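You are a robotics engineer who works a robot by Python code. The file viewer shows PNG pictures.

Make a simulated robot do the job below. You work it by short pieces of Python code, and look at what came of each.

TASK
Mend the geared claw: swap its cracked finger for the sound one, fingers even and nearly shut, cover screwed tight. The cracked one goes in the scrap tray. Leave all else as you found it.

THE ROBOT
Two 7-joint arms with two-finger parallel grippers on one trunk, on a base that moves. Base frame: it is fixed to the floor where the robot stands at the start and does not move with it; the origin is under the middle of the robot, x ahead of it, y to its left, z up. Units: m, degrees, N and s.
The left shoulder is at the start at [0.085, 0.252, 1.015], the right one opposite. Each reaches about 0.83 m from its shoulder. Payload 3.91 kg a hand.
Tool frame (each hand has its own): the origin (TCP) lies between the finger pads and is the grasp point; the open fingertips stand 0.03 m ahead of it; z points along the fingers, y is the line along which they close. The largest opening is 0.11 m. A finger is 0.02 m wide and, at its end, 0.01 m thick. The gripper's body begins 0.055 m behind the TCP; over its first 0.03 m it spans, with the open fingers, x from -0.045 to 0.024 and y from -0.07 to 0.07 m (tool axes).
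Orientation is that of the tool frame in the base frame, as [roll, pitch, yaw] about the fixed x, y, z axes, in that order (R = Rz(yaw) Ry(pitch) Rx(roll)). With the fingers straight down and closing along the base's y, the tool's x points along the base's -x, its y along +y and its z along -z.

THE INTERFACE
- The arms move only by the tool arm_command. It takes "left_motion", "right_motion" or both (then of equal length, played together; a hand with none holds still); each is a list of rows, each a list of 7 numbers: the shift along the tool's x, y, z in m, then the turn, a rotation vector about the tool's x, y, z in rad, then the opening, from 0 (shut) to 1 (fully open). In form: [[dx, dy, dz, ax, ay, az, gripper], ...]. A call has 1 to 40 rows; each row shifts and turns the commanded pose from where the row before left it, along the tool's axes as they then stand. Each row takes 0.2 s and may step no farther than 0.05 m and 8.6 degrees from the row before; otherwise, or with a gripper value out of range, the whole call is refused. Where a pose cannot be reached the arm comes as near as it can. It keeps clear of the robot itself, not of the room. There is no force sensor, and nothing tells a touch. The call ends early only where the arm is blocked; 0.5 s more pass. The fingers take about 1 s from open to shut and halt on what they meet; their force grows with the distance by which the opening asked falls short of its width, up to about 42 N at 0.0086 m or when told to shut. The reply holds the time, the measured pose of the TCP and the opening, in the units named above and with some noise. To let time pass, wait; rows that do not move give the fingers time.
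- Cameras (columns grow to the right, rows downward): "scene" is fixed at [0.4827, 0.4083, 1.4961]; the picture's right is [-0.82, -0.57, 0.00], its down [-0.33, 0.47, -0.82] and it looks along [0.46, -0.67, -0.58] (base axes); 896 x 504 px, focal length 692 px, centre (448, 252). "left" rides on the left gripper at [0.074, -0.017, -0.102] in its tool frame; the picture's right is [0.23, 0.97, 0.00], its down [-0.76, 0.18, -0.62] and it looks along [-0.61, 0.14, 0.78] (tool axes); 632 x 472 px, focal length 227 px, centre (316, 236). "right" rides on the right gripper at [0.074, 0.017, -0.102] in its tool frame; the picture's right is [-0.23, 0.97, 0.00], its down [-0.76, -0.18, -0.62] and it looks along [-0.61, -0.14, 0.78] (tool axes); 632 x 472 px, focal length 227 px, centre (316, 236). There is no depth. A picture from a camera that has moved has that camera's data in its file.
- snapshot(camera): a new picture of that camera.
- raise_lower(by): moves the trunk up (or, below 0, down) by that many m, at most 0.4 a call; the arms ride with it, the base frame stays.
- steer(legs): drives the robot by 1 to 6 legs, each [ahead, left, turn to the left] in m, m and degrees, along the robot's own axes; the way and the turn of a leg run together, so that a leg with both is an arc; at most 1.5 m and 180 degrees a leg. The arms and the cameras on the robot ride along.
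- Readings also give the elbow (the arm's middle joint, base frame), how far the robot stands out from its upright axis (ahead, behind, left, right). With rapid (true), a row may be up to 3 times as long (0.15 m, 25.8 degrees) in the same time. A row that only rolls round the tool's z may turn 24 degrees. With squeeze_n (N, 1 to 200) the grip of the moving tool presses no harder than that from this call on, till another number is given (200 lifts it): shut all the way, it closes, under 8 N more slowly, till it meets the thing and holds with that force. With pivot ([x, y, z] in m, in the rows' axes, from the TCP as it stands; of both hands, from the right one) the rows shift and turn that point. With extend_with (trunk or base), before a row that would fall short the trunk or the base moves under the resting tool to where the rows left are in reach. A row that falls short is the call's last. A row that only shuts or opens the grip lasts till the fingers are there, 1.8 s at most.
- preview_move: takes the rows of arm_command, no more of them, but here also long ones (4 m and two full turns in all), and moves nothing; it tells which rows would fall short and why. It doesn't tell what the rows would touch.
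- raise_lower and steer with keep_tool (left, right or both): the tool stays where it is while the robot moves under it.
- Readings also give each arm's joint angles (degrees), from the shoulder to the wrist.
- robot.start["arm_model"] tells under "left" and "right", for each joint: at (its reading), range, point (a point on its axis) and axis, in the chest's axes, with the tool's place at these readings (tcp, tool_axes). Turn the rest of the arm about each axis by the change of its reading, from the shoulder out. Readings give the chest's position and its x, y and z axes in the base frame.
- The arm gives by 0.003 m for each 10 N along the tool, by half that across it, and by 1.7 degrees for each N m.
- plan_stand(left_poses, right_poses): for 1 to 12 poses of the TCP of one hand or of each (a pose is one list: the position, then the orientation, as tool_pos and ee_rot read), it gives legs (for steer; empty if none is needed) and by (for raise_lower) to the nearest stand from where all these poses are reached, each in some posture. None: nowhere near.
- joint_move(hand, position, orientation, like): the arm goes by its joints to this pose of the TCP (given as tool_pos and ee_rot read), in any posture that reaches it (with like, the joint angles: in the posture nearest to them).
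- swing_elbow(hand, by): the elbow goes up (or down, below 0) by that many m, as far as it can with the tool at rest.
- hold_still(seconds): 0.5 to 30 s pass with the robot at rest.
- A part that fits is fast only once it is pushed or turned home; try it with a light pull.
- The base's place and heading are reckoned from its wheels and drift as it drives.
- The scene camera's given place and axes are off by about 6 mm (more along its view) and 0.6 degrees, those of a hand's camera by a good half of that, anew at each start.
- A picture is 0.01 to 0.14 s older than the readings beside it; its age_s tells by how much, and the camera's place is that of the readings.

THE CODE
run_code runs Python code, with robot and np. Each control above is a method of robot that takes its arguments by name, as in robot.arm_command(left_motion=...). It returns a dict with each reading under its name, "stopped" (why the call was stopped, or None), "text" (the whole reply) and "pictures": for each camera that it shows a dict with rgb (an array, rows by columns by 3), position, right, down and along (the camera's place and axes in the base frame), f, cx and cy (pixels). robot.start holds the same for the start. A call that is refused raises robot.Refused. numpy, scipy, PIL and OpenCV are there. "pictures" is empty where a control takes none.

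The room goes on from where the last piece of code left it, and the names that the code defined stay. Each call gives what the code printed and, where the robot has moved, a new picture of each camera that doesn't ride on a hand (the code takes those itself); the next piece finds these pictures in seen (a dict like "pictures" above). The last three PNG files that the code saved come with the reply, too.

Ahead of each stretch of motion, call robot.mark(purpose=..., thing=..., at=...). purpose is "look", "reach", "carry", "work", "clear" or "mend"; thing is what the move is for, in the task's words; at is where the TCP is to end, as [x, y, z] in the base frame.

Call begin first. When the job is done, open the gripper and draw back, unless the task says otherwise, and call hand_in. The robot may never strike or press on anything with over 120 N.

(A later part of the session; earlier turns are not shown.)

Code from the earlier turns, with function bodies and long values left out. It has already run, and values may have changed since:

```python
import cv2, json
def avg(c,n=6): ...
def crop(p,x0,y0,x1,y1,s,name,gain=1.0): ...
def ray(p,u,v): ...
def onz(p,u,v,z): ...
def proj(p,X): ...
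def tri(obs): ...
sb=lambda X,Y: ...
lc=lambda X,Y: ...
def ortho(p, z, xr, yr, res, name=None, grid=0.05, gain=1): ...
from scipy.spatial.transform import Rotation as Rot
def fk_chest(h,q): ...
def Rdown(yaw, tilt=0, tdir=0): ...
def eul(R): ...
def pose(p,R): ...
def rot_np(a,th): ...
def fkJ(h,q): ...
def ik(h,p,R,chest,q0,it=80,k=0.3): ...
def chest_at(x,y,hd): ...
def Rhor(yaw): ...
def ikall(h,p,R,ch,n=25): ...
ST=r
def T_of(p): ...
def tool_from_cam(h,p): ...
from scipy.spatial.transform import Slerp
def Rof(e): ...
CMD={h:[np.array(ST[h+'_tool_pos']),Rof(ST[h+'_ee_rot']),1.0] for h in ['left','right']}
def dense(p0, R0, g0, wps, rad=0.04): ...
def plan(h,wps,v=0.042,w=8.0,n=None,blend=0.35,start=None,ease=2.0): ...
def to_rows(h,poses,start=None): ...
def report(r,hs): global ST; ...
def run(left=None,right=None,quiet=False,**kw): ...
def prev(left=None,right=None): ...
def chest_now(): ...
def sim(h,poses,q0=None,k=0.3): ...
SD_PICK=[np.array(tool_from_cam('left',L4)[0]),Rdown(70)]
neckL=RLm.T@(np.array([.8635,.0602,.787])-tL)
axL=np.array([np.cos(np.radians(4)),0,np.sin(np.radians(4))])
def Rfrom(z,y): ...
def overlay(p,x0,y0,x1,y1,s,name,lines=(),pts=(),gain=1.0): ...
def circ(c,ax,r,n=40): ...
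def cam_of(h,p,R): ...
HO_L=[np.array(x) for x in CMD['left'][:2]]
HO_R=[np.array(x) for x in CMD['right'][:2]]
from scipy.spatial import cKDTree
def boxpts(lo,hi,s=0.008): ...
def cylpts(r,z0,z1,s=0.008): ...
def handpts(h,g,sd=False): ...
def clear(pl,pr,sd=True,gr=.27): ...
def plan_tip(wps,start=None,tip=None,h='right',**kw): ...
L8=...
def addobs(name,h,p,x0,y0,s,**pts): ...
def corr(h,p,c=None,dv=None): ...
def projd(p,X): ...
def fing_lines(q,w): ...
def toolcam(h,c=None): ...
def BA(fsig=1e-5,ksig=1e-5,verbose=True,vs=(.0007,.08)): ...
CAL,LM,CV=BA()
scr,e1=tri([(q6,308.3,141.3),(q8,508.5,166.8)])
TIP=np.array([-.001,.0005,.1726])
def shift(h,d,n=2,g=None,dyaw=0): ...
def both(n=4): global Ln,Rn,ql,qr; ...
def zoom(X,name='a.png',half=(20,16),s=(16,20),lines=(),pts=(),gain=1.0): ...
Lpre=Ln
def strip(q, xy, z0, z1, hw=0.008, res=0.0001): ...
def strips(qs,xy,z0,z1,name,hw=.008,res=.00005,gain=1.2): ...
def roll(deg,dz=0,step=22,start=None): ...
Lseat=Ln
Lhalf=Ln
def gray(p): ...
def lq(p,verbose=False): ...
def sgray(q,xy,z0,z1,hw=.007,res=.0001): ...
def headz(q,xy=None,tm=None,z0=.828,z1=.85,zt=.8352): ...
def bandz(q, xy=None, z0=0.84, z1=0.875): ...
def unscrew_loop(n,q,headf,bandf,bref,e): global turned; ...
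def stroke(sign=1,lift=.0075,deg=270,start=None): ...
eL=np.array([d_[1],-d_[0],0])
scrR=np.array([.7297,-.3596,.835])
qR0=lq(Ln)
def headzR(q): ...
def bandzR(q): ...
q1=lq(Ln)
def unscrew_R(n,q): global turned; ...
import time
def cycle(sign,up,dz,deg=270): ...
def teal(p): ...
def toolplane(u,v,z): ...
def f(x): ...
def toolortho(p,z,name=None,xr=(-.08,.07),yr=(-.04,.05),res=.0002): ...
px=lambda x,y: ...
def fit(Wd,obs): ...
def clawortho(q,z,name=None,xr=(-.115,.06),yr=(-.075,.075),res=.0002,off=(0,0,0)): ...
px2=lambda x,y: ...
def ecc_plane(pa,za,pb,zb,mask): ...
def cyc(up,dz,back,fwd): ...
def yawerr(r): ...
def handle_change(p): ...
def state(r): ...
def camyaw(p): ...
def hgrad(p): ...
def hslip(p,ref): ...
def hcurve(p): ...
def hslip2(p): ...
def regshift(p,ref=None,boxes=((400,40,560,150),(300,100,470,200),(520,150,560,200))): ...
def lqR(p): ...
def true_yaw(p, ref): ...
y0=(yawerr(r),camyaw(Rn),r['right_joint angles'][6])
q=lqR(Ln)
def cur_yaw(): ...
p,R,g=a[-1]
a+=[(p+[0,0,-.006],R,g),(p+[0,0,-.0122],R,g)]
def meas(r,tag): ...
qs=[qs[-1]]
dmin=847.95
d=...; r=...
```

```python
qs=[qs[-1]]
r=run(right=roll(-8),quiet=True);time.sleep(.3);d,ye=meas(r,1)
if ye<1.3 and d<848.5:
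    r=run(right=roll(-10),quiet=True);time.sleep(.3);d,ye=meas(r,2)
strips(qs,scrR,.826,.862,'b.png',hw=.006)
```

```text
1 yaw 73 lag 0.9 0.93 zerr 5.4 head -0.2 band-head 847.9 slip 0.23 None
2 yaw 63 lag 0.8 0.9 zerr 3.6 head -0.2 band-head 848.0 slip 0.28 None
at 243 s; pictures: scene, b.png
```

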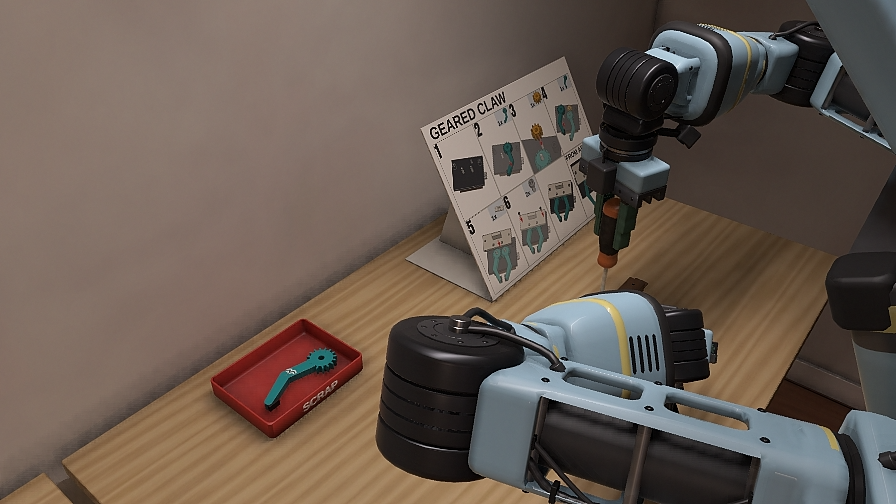

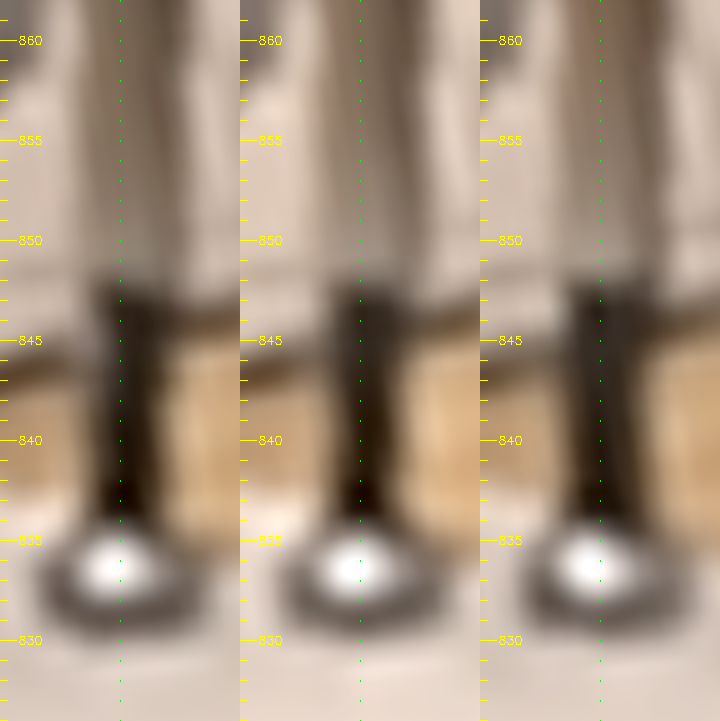

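```python
p,R,g=CMD['right'];y0=(yawerr(ST),camyaw(avg('right',1)))
robot.mark(purpose='reach',thing='left cover screw',at=[.74,-.247,1.012])
r=run(right=[(p+[0,0,.006],R,g),(p+[0,0,.014],R,g),(p+[0,0,.028],R,g)],quiet=True);time.sleep(.4)
both(5);print(y0,(yawerr(r),camyaw(Rn)));q=lqR(Ln);print(headzR(q));qRdone=q
p,R,g=CMD['right'];yw=cur_yaw()
tgtL=np.array([.7307+.0089,-.3593+.1115+.0005,1.0194])
a=plan('right',[(p+[.001,.012,.012],Rdown(yw+10)),(tgtL+[0,-.006,.022],Rdown(yw+40)),(tgtL,Rdown(yw+54))],v=.03)
pl=a+roll(234-(yw+54),step=23.5,start=a[-1])
print([(x[0]+x[1]@TIP).round(3).tolist() for x in a],clear([CMD['left']],pl))
r=prev(right=pl)
if 'every row' in r['text']:
    r=run(right=pl);time.sleep(.4);both(6)
    def lqL(p):
        W,cc=regshift(p,boxes=((420,110,560,157),(420,157,494,176),(524,150,560,176)));q=dict(CV['L8']);q['rgb']=cv2.warpAffine(p['rgb'],W,(632,472),flags=cv2.INTER_CUBIC|cv2.WARP_INVERSE_MAP);return q
    qa=lqL(Ln);qL0=lqL(Lpre);print(headz(qa),bandz(qa),'orig',headz(qL0),headz(lqL(Lseat)),bandz(lqL(Lseat)),headz(lqL(Lhalf)),bandz(lqL(Lhalf)))
    zoom(scr+[0,0,.004],half=(22,16),s=(15,20));strips([qL0,qa],scr,.826,.862,'b.png',hw=.008)
```

```text
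tip by right cam pose [ 0.7305 -0.3558  0.8586]
(0.8, 0.9) (-0.3, -0.14)
(np.float64(-0.1), np.float64(0.3), 0.94)
[[0.731, -0.356, 0.86], [0.731, -0.349, 0.867], [0.733, -0.329, 0.869], [0.735, -0.305, 0.869], [0.737, -0.281, 0.869], [0.738, -0.259, 0.868], [0.739, -0.25, 0.859], [0.739, -0.247, 0.85], [0.739, -0.247, 0.847]] [62, 56, 41, 28, 31, 35, 38, 34, 34, 34, 33, 33, 33, 33]
14 rows: every row is in reach
t 247.6 right [ 0.7386 -0.2476  1.0196] [180.0, -0.2, 54.1] w 0.029 err mm [-1.  -0.3  0.2] deg [ 0.16 -0.12  0.1 ] q [ 121.   14.  -80.   94.   94. -100. -158.] stopped None
tip by right cam pose [ 0.7399 -0.2478  0.8464]
code35:5: RuntimeWarning: Mean of empty slice.
  i=int(np.argmin(np.diff(d)[5:-5]))+6;row=g[i+20:i+50].mean(0);m=row<(row.min()+np.median(np.r_[row[:15],row[-15:]]))/2
numpy/_core/_methods.py:136: RuntimeWarning: invalid value encountered in divide
  ret = um.true_divide(
code35:6: RuntimeWarning: Mean of empty slice.
  return round(float(z1-i*.0001)*1000,2),round(float((np.nonzero(m)[0].mean()-79.5)*.1),2)
numpy/_core/_methods.py:144: RuntimeWarning: invalid value encountered in scalar divide
  ret = ret.dtype.type(ret / rcount)
(np.float64(3.5), np.float64(-0.4), 0.96) (840.5, nan) orig (np.float64(-0.8), np.float64(-0.1), 0.88) (np.float64(-0.9), np.float64(-0.1), 0.93) (847.5, -0.65) (np.float64(-0.4), np.float64(-0.2), 0.96) (847.2, -0.55)
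crop 488 152 scale 15
crop 297 128 scale 20
at 248 s; pictures: scene, a.png, b.png
```

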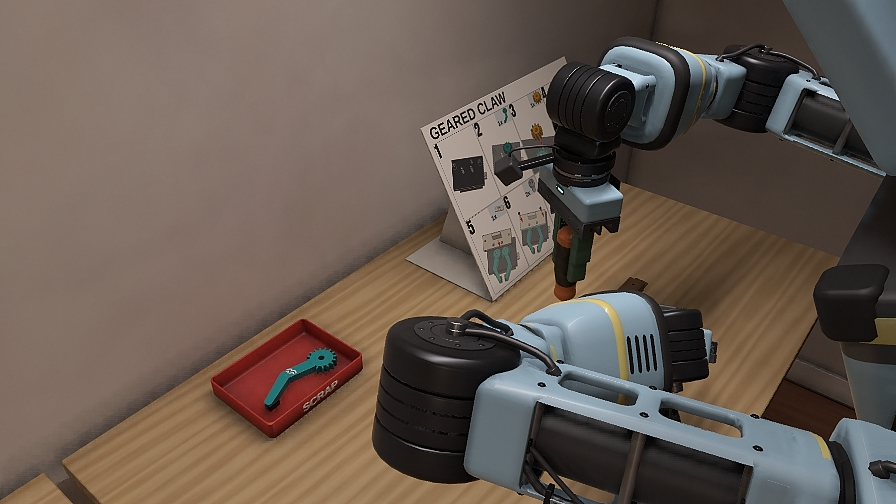

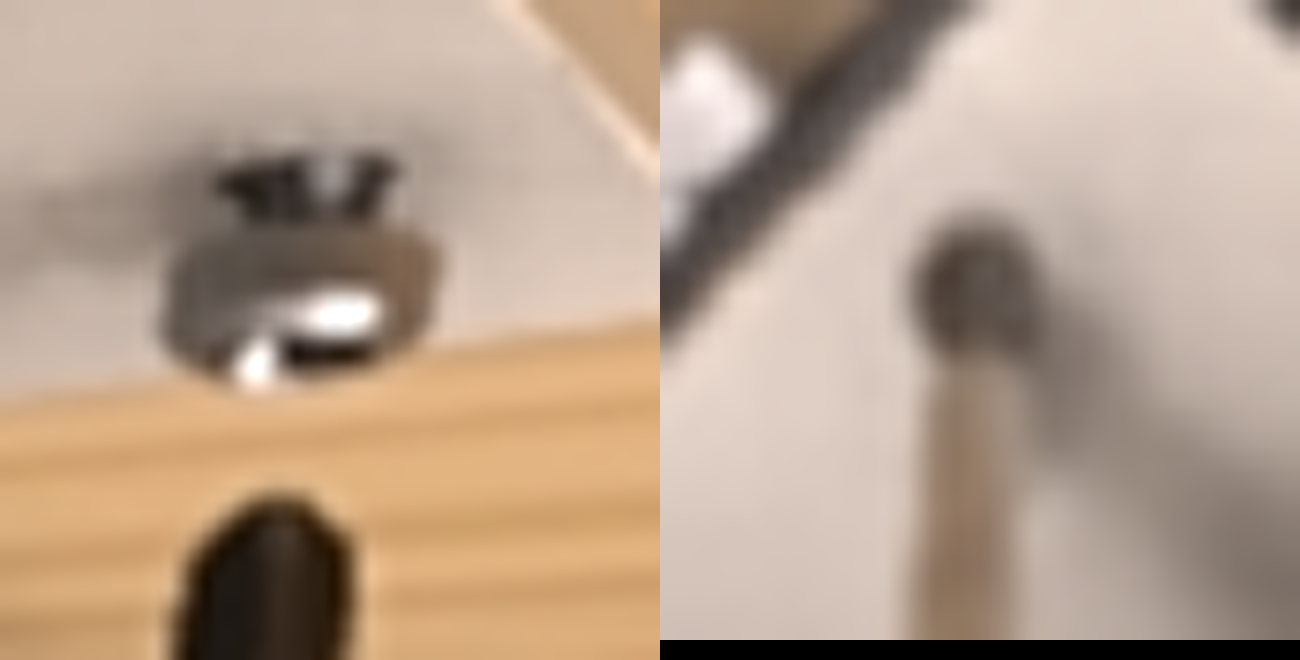

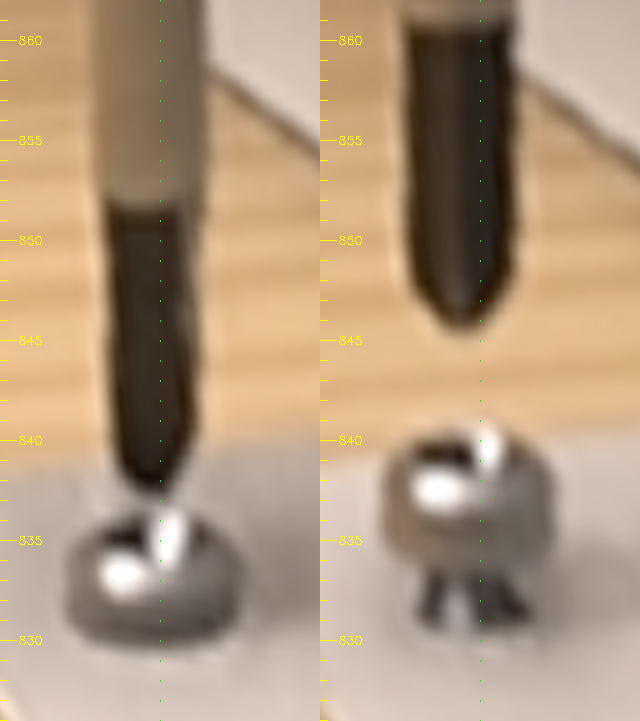

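```python
def bandzL(q): 
    return bandz(q,scr,.8425,.875)
p,R,g=CMD['right']
robot.mark(purpose='work',thing='left cover screw (tighten)',at=(p-[0,0,.012]).tolist())
a=[(p-[0,0,z],R,g) for z in (.004,.009,.0122)];a+=roll(-318,step=23,start=a[-1])
r=run(right=a,quiet=True);time.sleep(.25);TOT=318
def stL(r):
    q=lqL(avg('left',3));Rb=avg('right',1);hz=headz(q);b=bandzL(q)
    print(TOT,'head',list(map(float,hz)),'band-head %.1f'%(b[0]-hz[0]),'lag',yawerr(r),camyaw(Rb),'zerr',round((r['right_tool_pos'][2]-CMD['right'][0][2])*1000,1),'slip',hslip2(Rb),np.round(r['right_joint angles']),r['stopped']);return q,hz[0],b[0]-hz[0],(yawerr(r)+camyaw(Rb))/2
q,h,d,ye=stL(r);qs=[qa,q];hp=3.5
if h<3.3 and not r['stopped']:
    for up,dz,fwd in [(.009,-.0015,245),(.0095,-.0006,270),(.0095,-.0006,270),(.0095,-.0006,270),(.0095,-.0006,270)]:
        hp=h;r=run(right=cyc(up,dz,270,fwd),quiet=True);time.sleep(.25);TOT+=fwd
        q,h,d,ye=stL(r);qs.append(q)
        if r['stopped'] or hp-h<.2 or ye>.8: break
strips(qs[-6:],scr,.826,.862,'b.png',hw=.006)
```

```text
318 head [2.7, -0.4, 0.94] band-head 848.0 lag -0.5 -0.44 zerr 2.4 slip 0.21 [126.  15. -89.  94.  99. -93. 160.] None
563 head [2.1, -0.5, 0.94] band-head 848.2 lag 0.4 0.43 zerr 4.1 slip 0.27 [123.  15. -85.  94.  96. -96. 134.] None
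833 head [1.5, -0.4, 0.95] band-head 847.9 lag 0.1 0.21 zerr 3.1 slip 0.29 [129.  15. -90.  94. 101. -92. 134.] None
1103 head [1.0, -0.4, 0.96] band-head 848.0 lag 0.4 0.41 zerr 4.0 slip 0.33 [126.  15. -87.  94.  98. -94. 135.] None
1373 head [0.4, -0.5, 0.96] band-head 847.8 lag 0.4 0.21 zerr 3.2 slip 0.38 [128.  15. -86.  94.  99. -96. 135.] None
1643 head [-0.6, -0.3, 0.94] band-head 847.6 lag -0.3 -0.16 zerr 3.4 slip 0.42 [128.  15. -92.  94. 101. -90. 134.] None
at 281 s; pictures: scene, b.png
```

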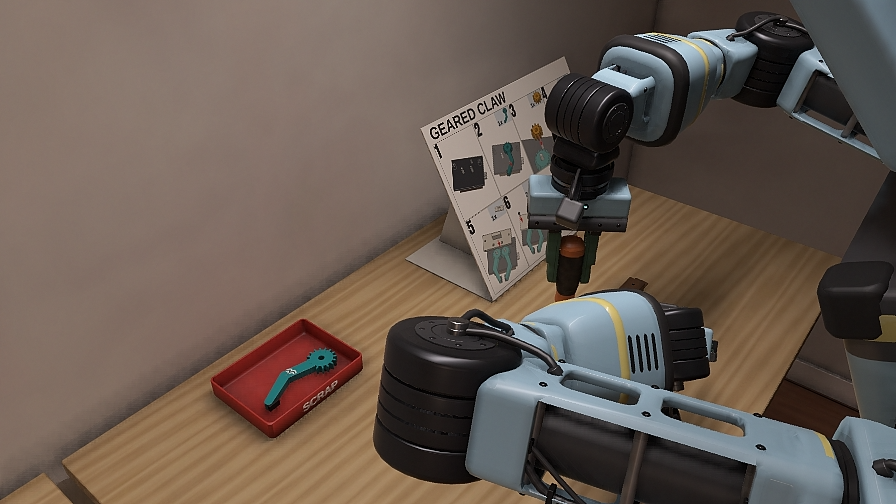

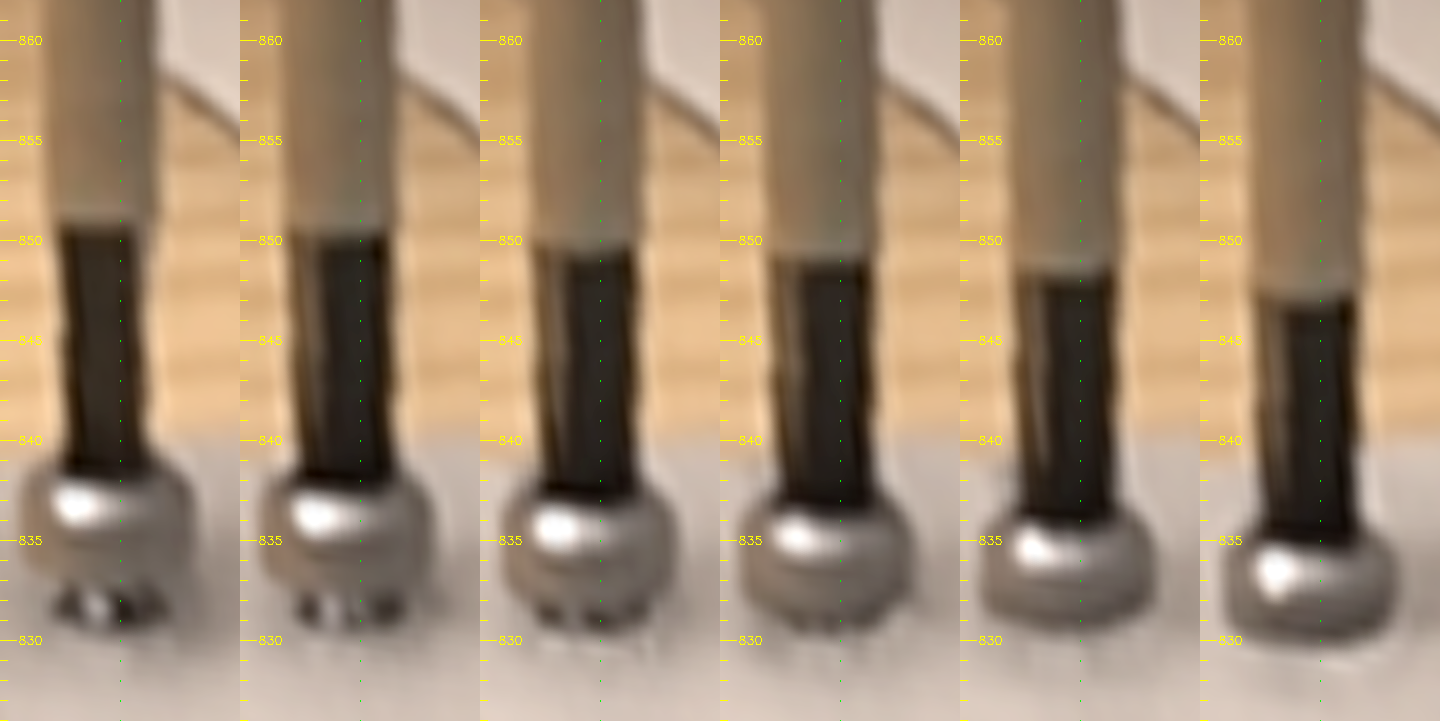

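```python
r=run(right=cyc(.0095,-.0018,270,158),quiet=True);time.sleep(.25);TOT+=158
q,h,d,ye=stL(r);qs=[qL0,q];f_=158
while f_<290 and ye<.85 and d<848.6 and not r['stopped']:
    r=run(right=roll(-22),quiet=True);time.sleep(.25);TOT+=22;f_+=22
    q,h,d,ye=stL(r);qs.append(q)
strips(qs[:1]+qs[-5:],scr,.826,.862,'b.png',hw=.006)
```

```text
1801 head [-0.6, -0.4, 0.94] band-head 848.0 lag 0.3 0.42 zerr 4.9 slip 0.32 [123.  15. -84.  94.  96. -97.  23.] None
1823 head [-0.7, -0.4, 0.95] band-head 847.7 lag 0.5 0.36 zerr 5.6 slip 0.44 [125.  15. -85.  94.  97. -96.  45.] None
1845 head [-0.7, -0.4, 0.94] band-head 847.6 lag 0.6 0.65 zerr 5.6 slip 0.39 [127.  15. -87.  95.  98. -95.  67.] None
1867 head [-0.8, -0.4, 0.95] band-head 847.9 lag 0.4 0.48 zerr 6.2 slip 0.36 [127.  15. -87.  94.  99. -95.  89.] None
1889 head [-0.6, -0.5, 0.92] band-head 848.0 lag 0.5 0.51 zerr 6.2 slip 0.44 [126.  15. -88.  94.  98. -94. 110.] None
1911 head [-0.7, -0.3, 0.95] band-head 847.8 lag 0.3 0.48 zerr 6.2 slip 0.42 [126.  15. -88.  94.  98. -94. 132.] None
1933 head [-0.7, -0.3, 0.97] band-head 847.8 lag 0.9 0.8 zerr 6.2 slip 0.43 [127.  15. -90.  94.  99. -92. 154.] None
at 291 s; pictures: scene, b.png
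```

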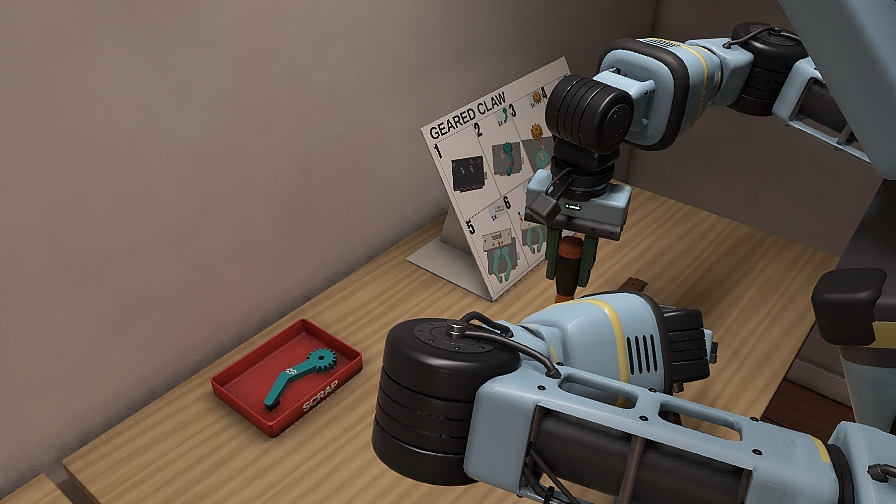

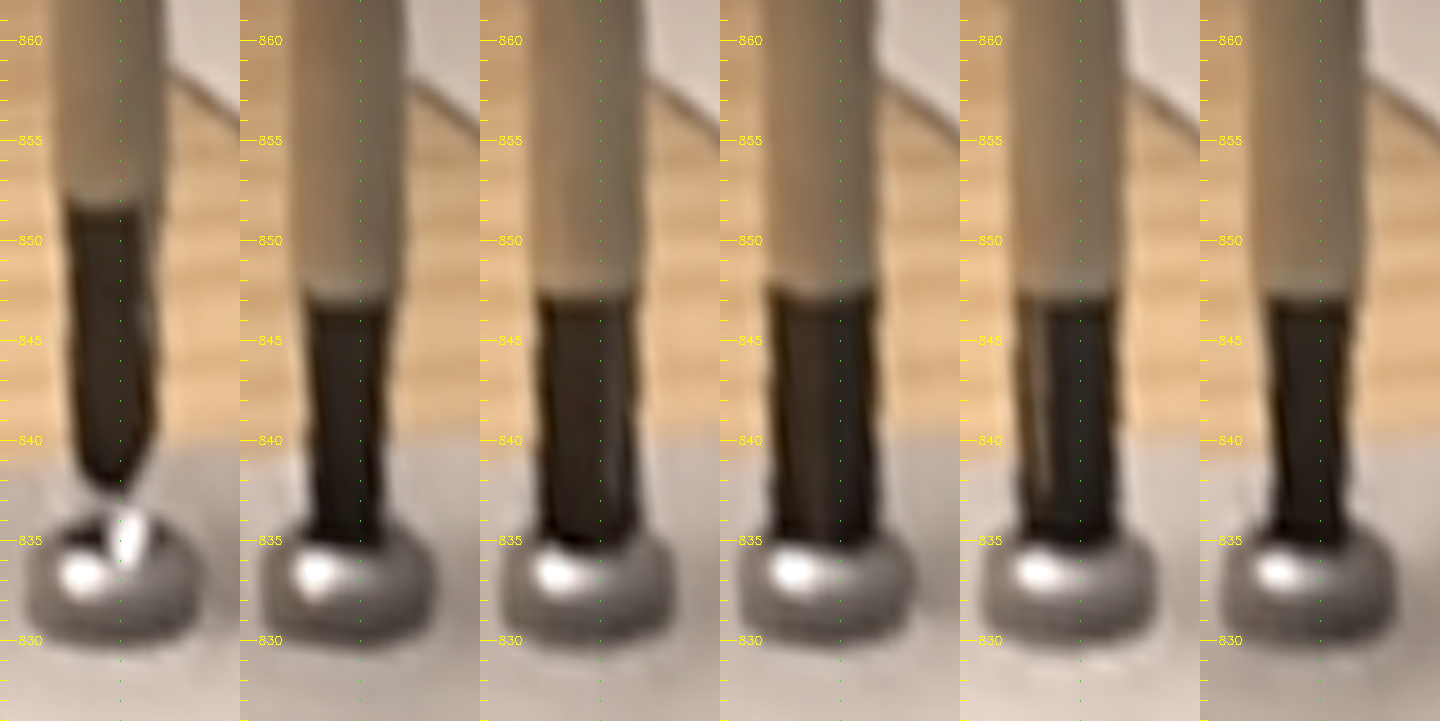

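```python
p,R,g=CMD['right'];y0=(yawerr(ST),camyaw(avg('right',1)))
r=run(right=[(p+[0,0,.007],R,g),(p+[0,0,.014],R,g)],quiet=True);time.sleep(.4)
both(6);print(y0,(yawerr(r),camyaw(Rn)));q=lqL(Ln);print(headz(q),bandzL(q),headz(lqL(L8)),headz(qL0))
strips([lqL(L8),qL0,q],scr,.826,.85,'b.png',hw=.007,res=.00003)
```

```text
tip by right cam pose [ 0.7396 -0.2462  0.843 ]
(0.9, 0.8) (0.1, 0.15)
(np.float64(-0.8), np.float64(-0.3), 0.96) (856.6, -1.95) (np.float64(-0.8), np.float64(-0.1), 0.87) (np.float64(-0.8), np.float64(-0.1), 0.88)
at 292 s; pictures: scene, b.png
```

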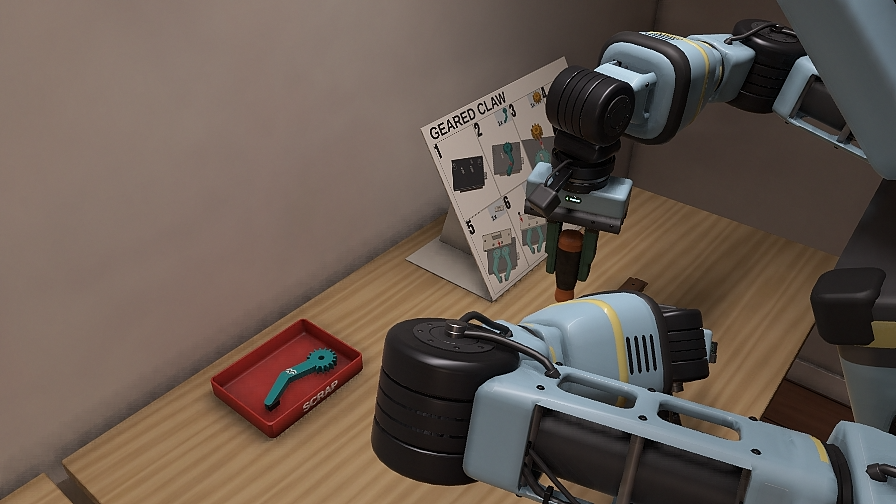

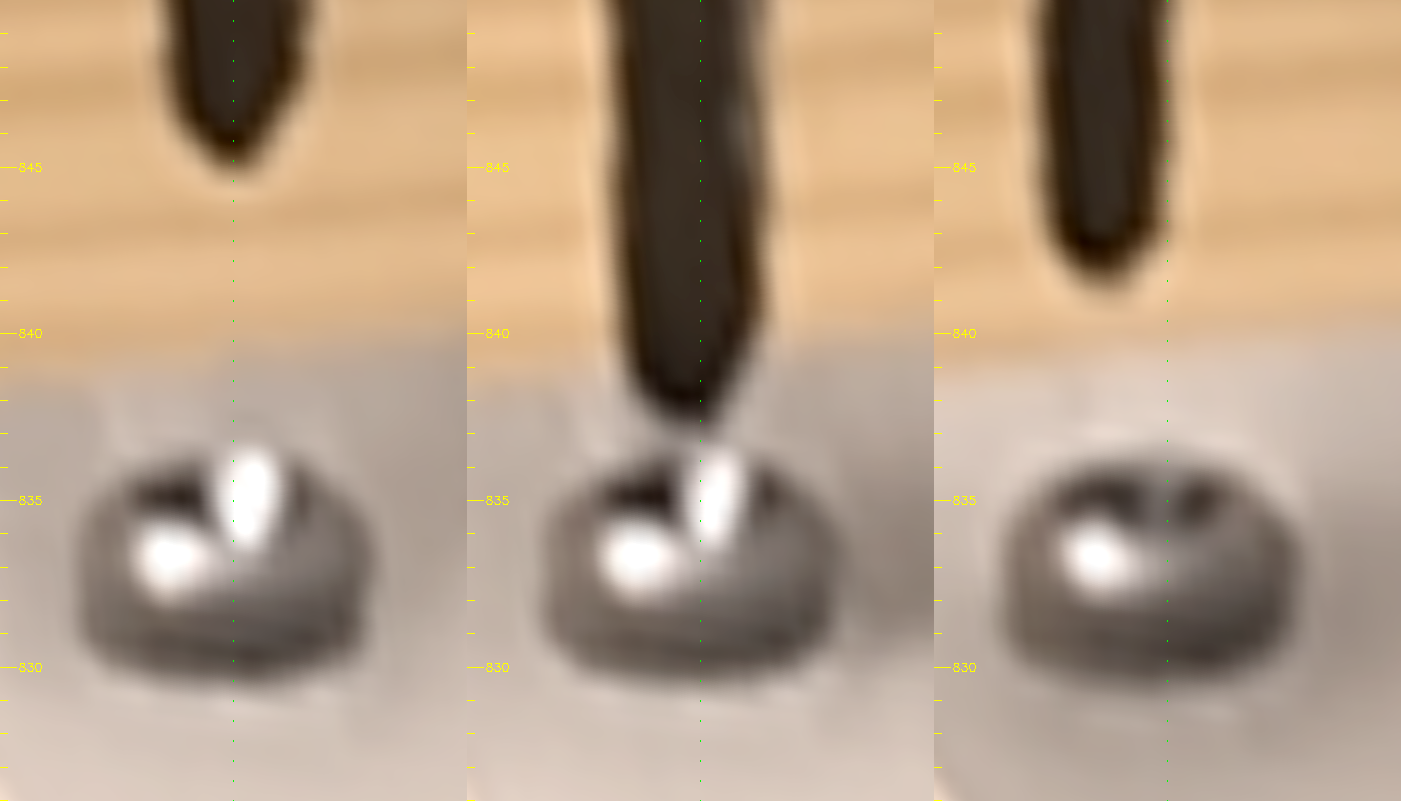

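```python
a=roll(180,step=22.6);p,R,g=a[-1];a+=[(p+.0022*eL+[0,0,-.003],R,g)]
r=run(right=a);time.sleep(.4);both(5);q=lqL(Ln);print(headz(q),bandzL(q),yawerr(r),camyaw(Rn))
zoom(scr+[0,0,.002],half=(22,16),s=(15,20))
```

```text
t 294.8 right [ 0.7396 -0.2488  1.0121] [180.0, 0.1, -78.7] w 0.029 err mm [ 0.9  0.5 -0.4] deg [0.1  0.02 0.3 ] q [121.  15. -82.  94.  94. -98. -25.] stopped None
tip by right cam pose [ 0.7366 -0.2476  0.8389]
(np.float64(-0.7), np.float64(-0.4), 0.97) (852.2, -0.3) 0.3 0.33
crop 487 149 scale 15
crop 296 127 scale 20
at 295 s; pictures: scene, a.png
```

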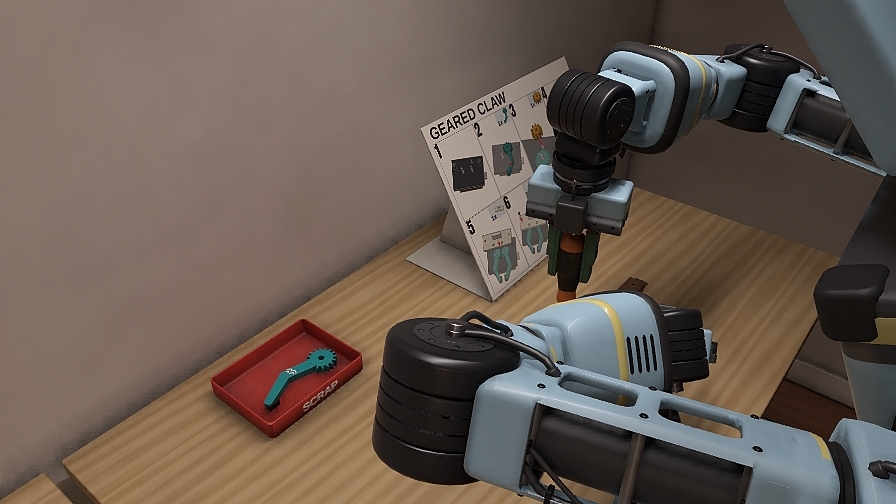

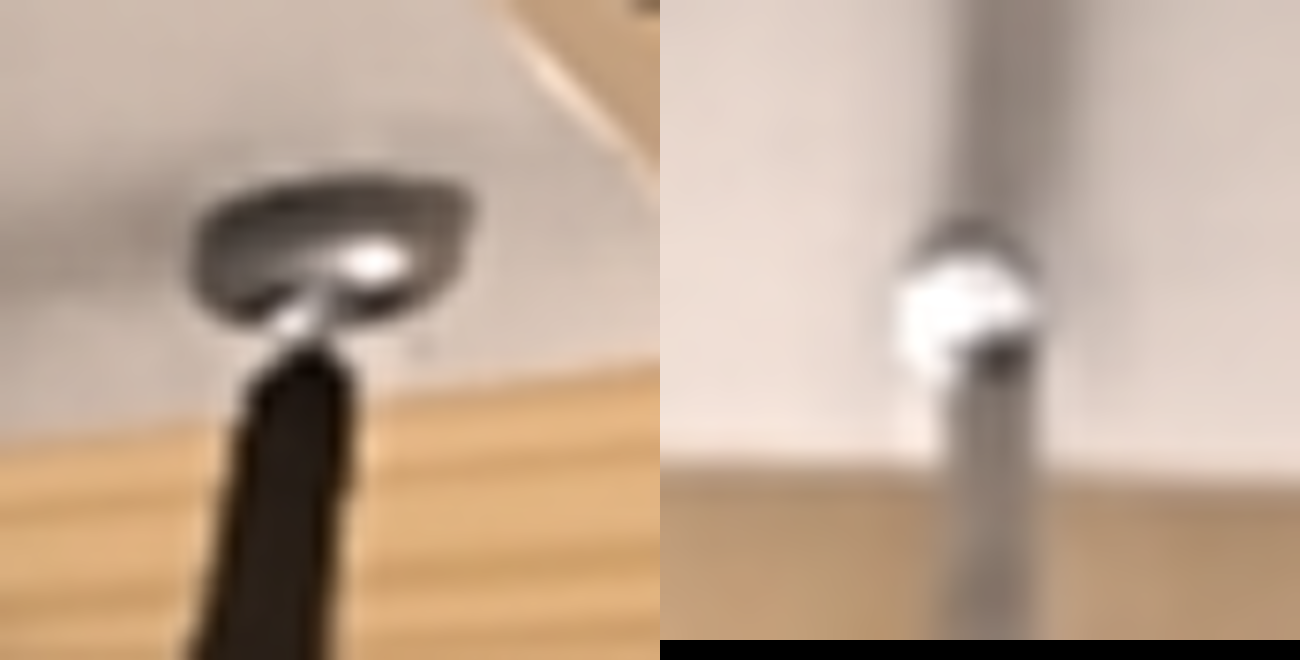

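```python
p,R,g=CMD['right'];P1=p+[.0016,-.0006,0]
a=[(P1-[0,0,z],R,g) for z in (.001,.006,.0106)];a+=roll(-40,step=20,start=a[-1])
r=run(right=a,quiet=True);time.sleep(.3);TOT+=40
q,h,d,ye=stL(r);qs=[q]
for k in range(2):
    if ye>1.15 or d>848.5 or r['stopped']: break
    r=run(right=roll(-16),quiet=True);time.sleep(.3);TOT+=16;q,h,d,ye=stL(r);qs.append(q)
strips([qL0]+qs,scr,.826,.862,'b.png',hw=.006);print(cur_yaw())
```

```text
1973 head [-0.8, -0.4, 0.95] band-head 848.5 lag 0.8 0.92 zerr 6.0 slip 0.55 [121.  15. -83.  94.  95. -98.  14.] None
1989 head [-0.9, -0.4, 0.95] band-head 848.4 lag 0.6 0.6 zerr 5.9 slip 0.45 [121.  15. -83.  94.  94. -98.  30.] None
2005 head [-0.9, -0.4, 0.95] band-head 848.2 lag 0.8 0.9 zerr 5.1 slip 0.38 [122.  15. -84.  94.  95. -97.  46.] None
28.999999999999964
at 298 s; pictures: scene, b.png
```

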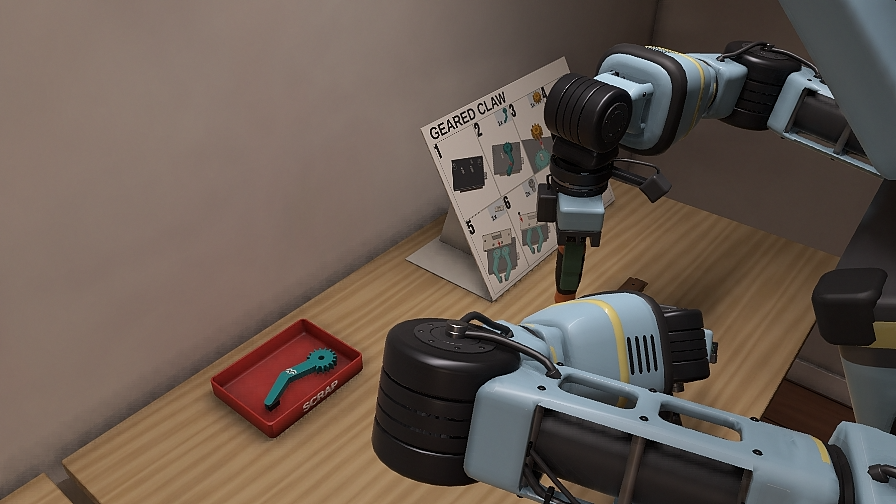

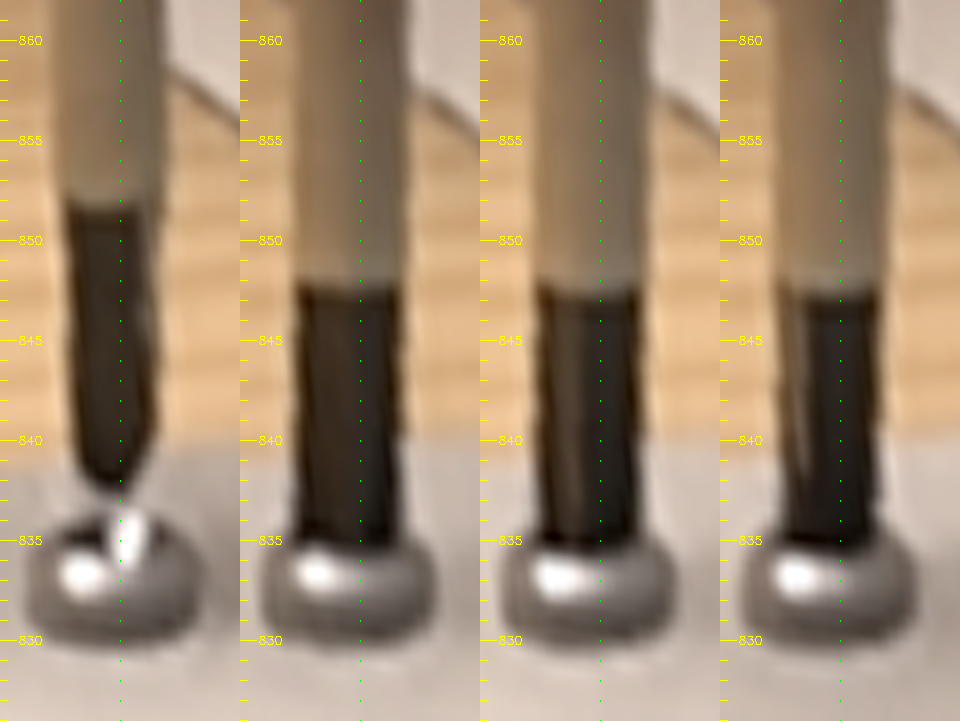

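```python
p,R,g=CMD['right'];y0=(yawerr(ST),camyaw(avg('right',1)))
robot.mark(purpose='clear',thing='left cover screw',at=(p+[0,0,.03]).tolist())
r=run(right=[(p+[0,0,.007],R,g),(p+[0,0,.018],R,g),(p+[0,0,.03],R,g)],quiet=True);time.sleep(.4)
both(6);print(y0,(yawerr(r),camyaw(Rn)));Lfin=Ln
strips([lqL(L8),lqL(Ln)],scr,.826,.845,'c.png',hw=.007,res=.00003)
pr=plan_tip([([.742,-.2,.865],Slerp([0,1],Rot.from_matrix([CMD['right'][1],HO_R[1]]))(.35).as_matrix()),(HO_R[0]+HO_R[1]@TIP,HO_R[1])],v=.028)
pre=HO_L[0]-.06*HO_L[1][:,2]
pl=plan('left',[([.645,-.18,.945],Rdown(-64,50,-64),0.8),(pre+[-.015,-.012,-.003],HO_L[1],.62),(pre,HO_L[1],0.55)],v=.022)
pr=[tuple(CMD['right'])]*2+pr
c=clear(pl,pr);print(len(pl),len(pr),c)
r=prev(left=pl,right=pr)
if 'every row' in r['text'] and min(c)>=12:
    robot.mark(purpose='carry',thing='screwdriver',at=HO_R[0].tolist())
    r=run(left=pl,right=pr);time.sleep(.3)
    both(4);crop(Ln,0,0,632,400,2,'a.png');crop(Rn,0,0,632,400,2,'b.png')
```

```text
tip by right cam pose [ 0.7396 -0.2484  0.8584]
(0.8, 0.9) (0.2, 0.05)
13 10 [37, 33, 34, 35, 39, 41, 31, 26, 24, 23, 26, 31, 34]
13 rows: every row is in reach
t 302.0 left [ 0.7336 -0.1142  0.9692] [180.0, 50.1, 124.9] w 0.0605 err mm [-0.  -1.9  0.6] deg [-0.08 -0.06 -0.1 ] q [ 144.   53. -126.  134. -132.   29. -124.] stopped None
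t 302.0 right [ 0.7876 -0.1881  0.9619] [144.1, -0.1, -145.1] w 0.029 err mm [-0.2  1.   1.4] deg [-0.1  -0.16  0.09] q [108.   9. -73.  68. 108. -88.  20.] stopped None
tip by right cam pose [ 0.7288 -0.1028  0.8235]
at 302 s; pictures: scene, c.png, a.png, b.png
```

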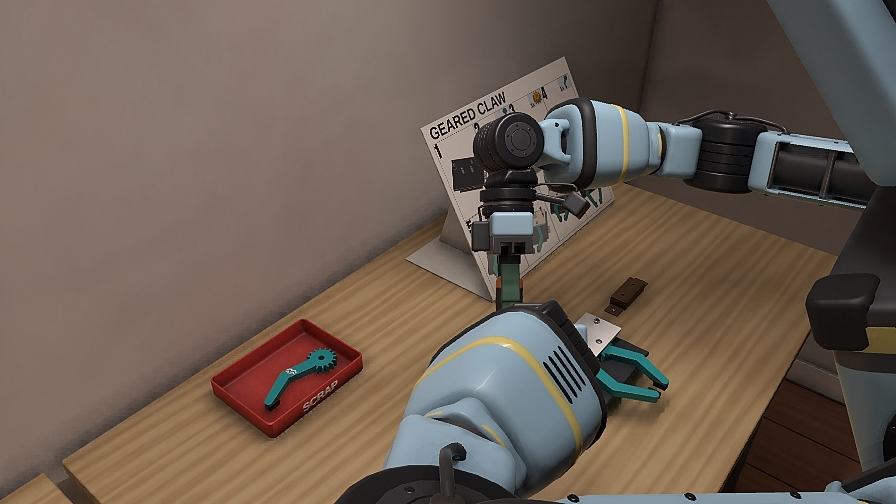

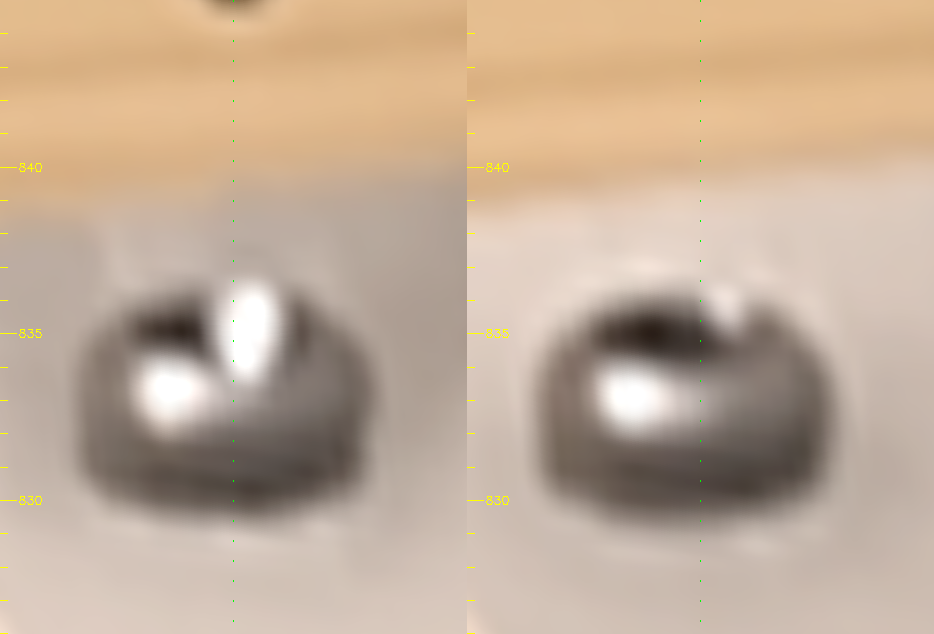

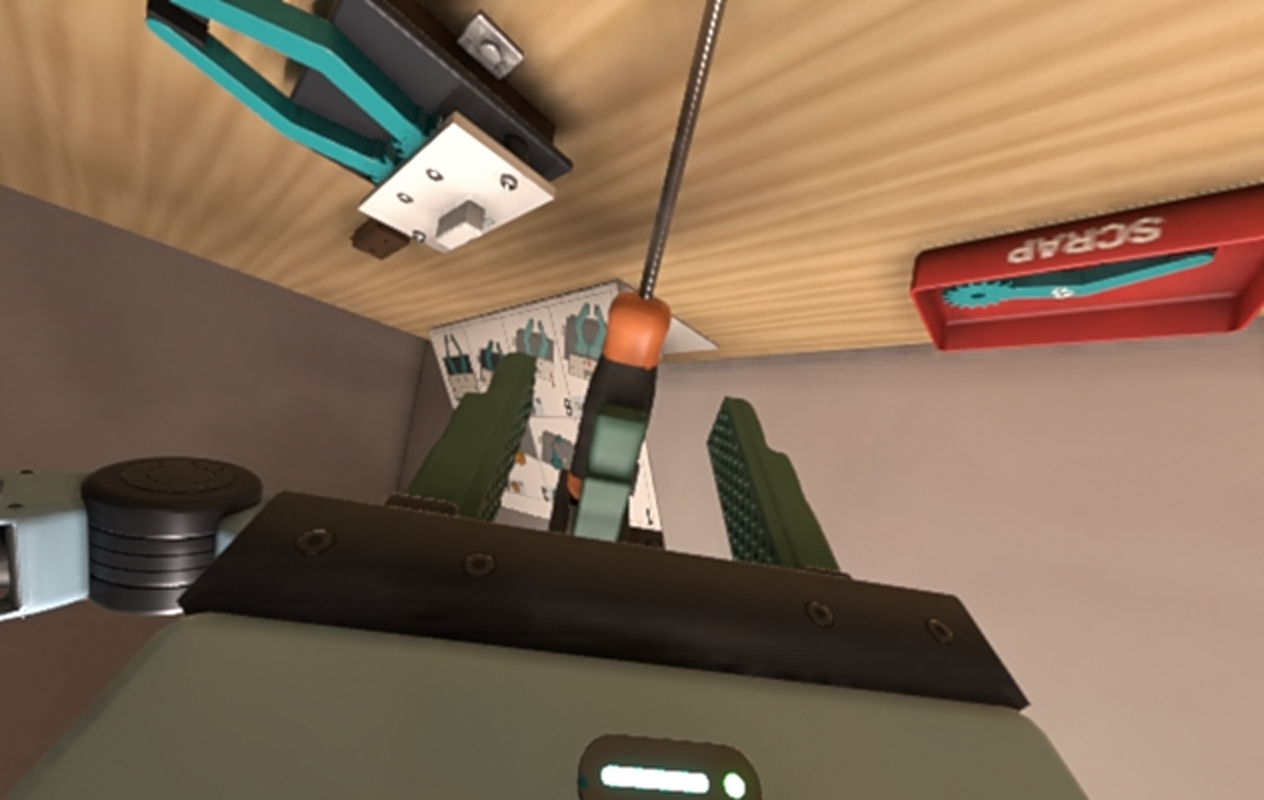

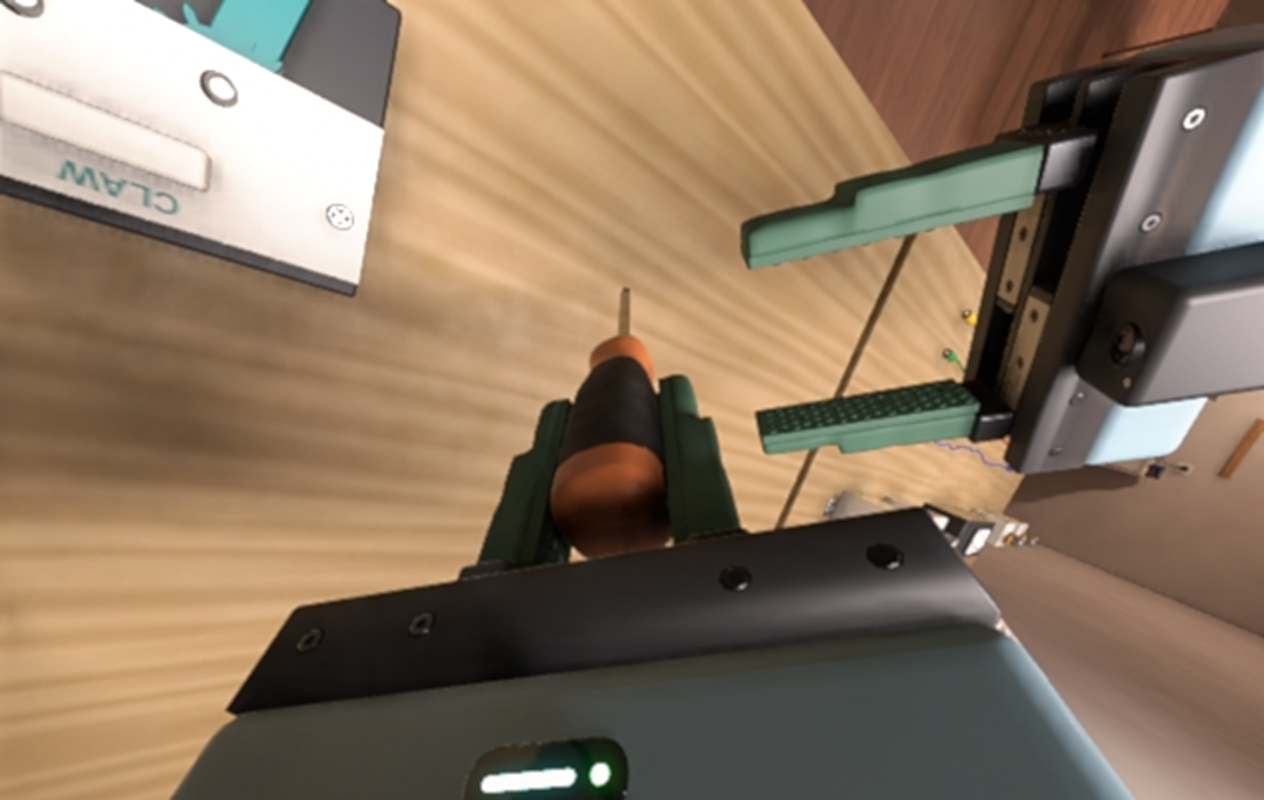

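```python
n0=toolplane(646/2,366/2,.022);n1=toolplane(647/2,297/2,.082);print(n0,n1)
d=np.clip(n1[:2]-n0[:2],-.003,.003)
p,R,g=CMD['left'];P=p+R@np.array([d[0]*.5,d[1],.06])
robot.mark(purpose='reach',thing='screwdriver',at=P.tolist())
pl=plan('left',[(P,R,.45)],v=.022);pl+=[(P,R,0.)]
r=run(left=pl);time.sleep(.2)
Lx=avg('left',3);crop(Lx,0,0,632,400,2,'a.png')
```

```text
[0.0179 0.0016 0.022 ] [0.0198 0.0032 0.082 ]
t 304.0 left [ 0.7607 -0.1502  0.9298] [179.8, 50.0, 124.7] w 0.0264 err mm [-0.3 -1.6  0.5] deg [ 0.07 -0.11 -0.15] q [ 132.   45. -120.  126. -140.   30. -119.] stopped None
at 304 s; pictures: scene, a.png
```

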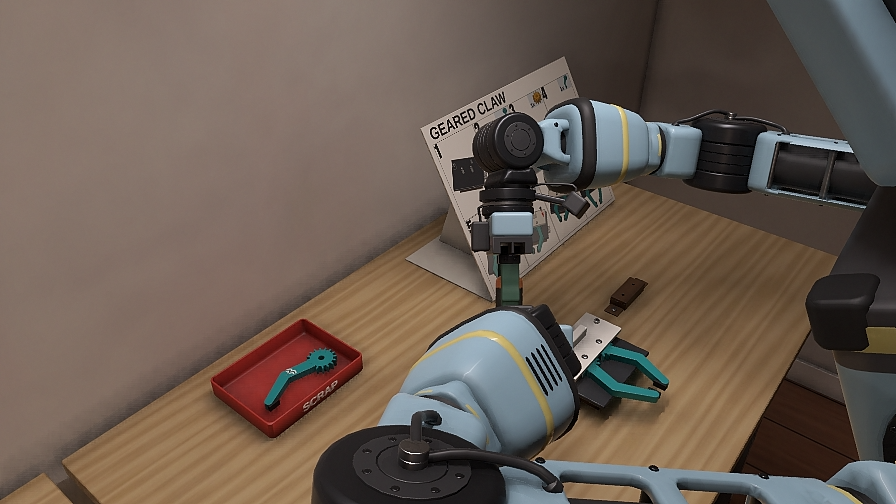

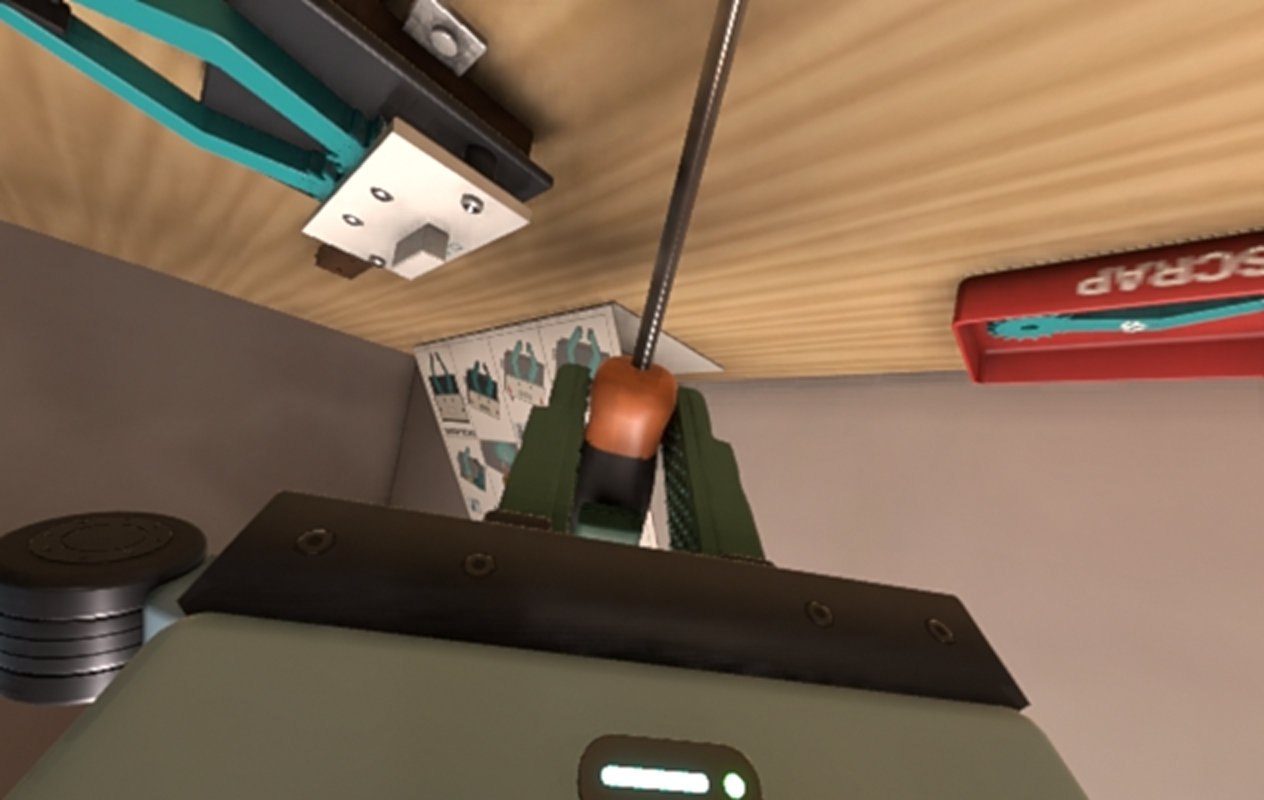

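```python
p,R,g=CMD['right']
pr=[(p,R,.5),(p,R,.55)];pr+=plan('right',[(p-.11*R[:,2],R,.7),(np.array([.70,-.43,1.06]),Rdown(8),1.0)],start=pr[-1],v=.035,blend=.3)
l0=tuple(CMD['left']);PD=np.array([.8695,.078,.8085])
pl=[l0]*7+plan('left',[([.866,.074,.865],Rdown(66)),(PD+[0,0,.006],Rdown(70))],blend=.5)+[(PD+[0,0,.002],Rdown(70),0.),(PD,Rdown(70),0.)]
def sdpts(pose_):
    p,R,g=pose_;n=p+R@neckL;a=R@axL;return np.array([n+a*t for t in np.linspace(-.105,.1,42)])
dmin=[]
for i in range(len(pl)):
    b=pr[min(i,len(pr)-1)];B=handpts('right',b[2])@b[1].T+b[0];dmin.append(round(cKDTree(sdpts(pl[i])).query(B)[0].min()*1000))
print(dmin,[round(float(sdpts(x)[:,2].min()),3) for x in pl]);print(clear(pl,pr,sd=False))
r=prev(left=pl,right=pr)
if 'every row' in r['text']:
    robot.mark(purpose='carry',thing='screwdriver',at=PD.tolist())
    r=run(left=pl,right=pr);time.sleep(.2)
    both(4);crop(Ln,0,0,632,400,2,'a.png');crop(Rn,0,0,632,400,2,'b.png');print(ql['tool'][0],SD_PICK[0])
```

```text
[22, 22, 31, 33, 35, 50, 61, 77, 114, 163, 215, 269, 314, 340, 354, 363, 365, 366, 368, 370, 374, 379, 386, 394, 408, 426, 432, 434, 436] [0.821, 0.821, 0.821, 0.821, 0.821, 0.821, 0.821, 0.821, 0.819, 0.818, 0.818, 0.818, 0.818, 0.82, 0.821, 0.823, 0.825, 0.827, 0.829, 0.831, 0.833, 0.834, 0.835, 0.836, 0.823, 0.795, 0.786, 0.782, 0.78]
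[12, 11, 20, 31, 50, 77, 93, 104, 127, 143, 171, 206, 239, 260, 269, 277, 287, 295, 294, 297, 303, 314, 329, 349, 368, 378, 381, 382, 382]
29 rows: every row is in reach
t 310.7 left [0.8688 0.0763 0.811 ] [179.8, -0.1, -110.1] w 0.0263 err mm [-0.7 -1.7  2.5] deg [-0.03  0.22 -0.1 ] q [ 118.   42. -114.   78.  -84.   67.  -72.] stopped None
t 310.7 right [ 0.6991 -0.4316  1.0594] [179.7, -0.1, -171.9] w 0.1089 err mm [-0.9 -1.6 -0.6] deg [0.28 0.14 0.1 ] q [ 127.   45.  -80.  112.  103. -103.   57.] stopped None
tip by right cam pose [ 0.7007 -0.4283  0.8865]
[0.8681 0.0758 0.8102] [0.8703 0.0759 0.809 ]
at 311 s; pictures: scene, a.png, b.png
```

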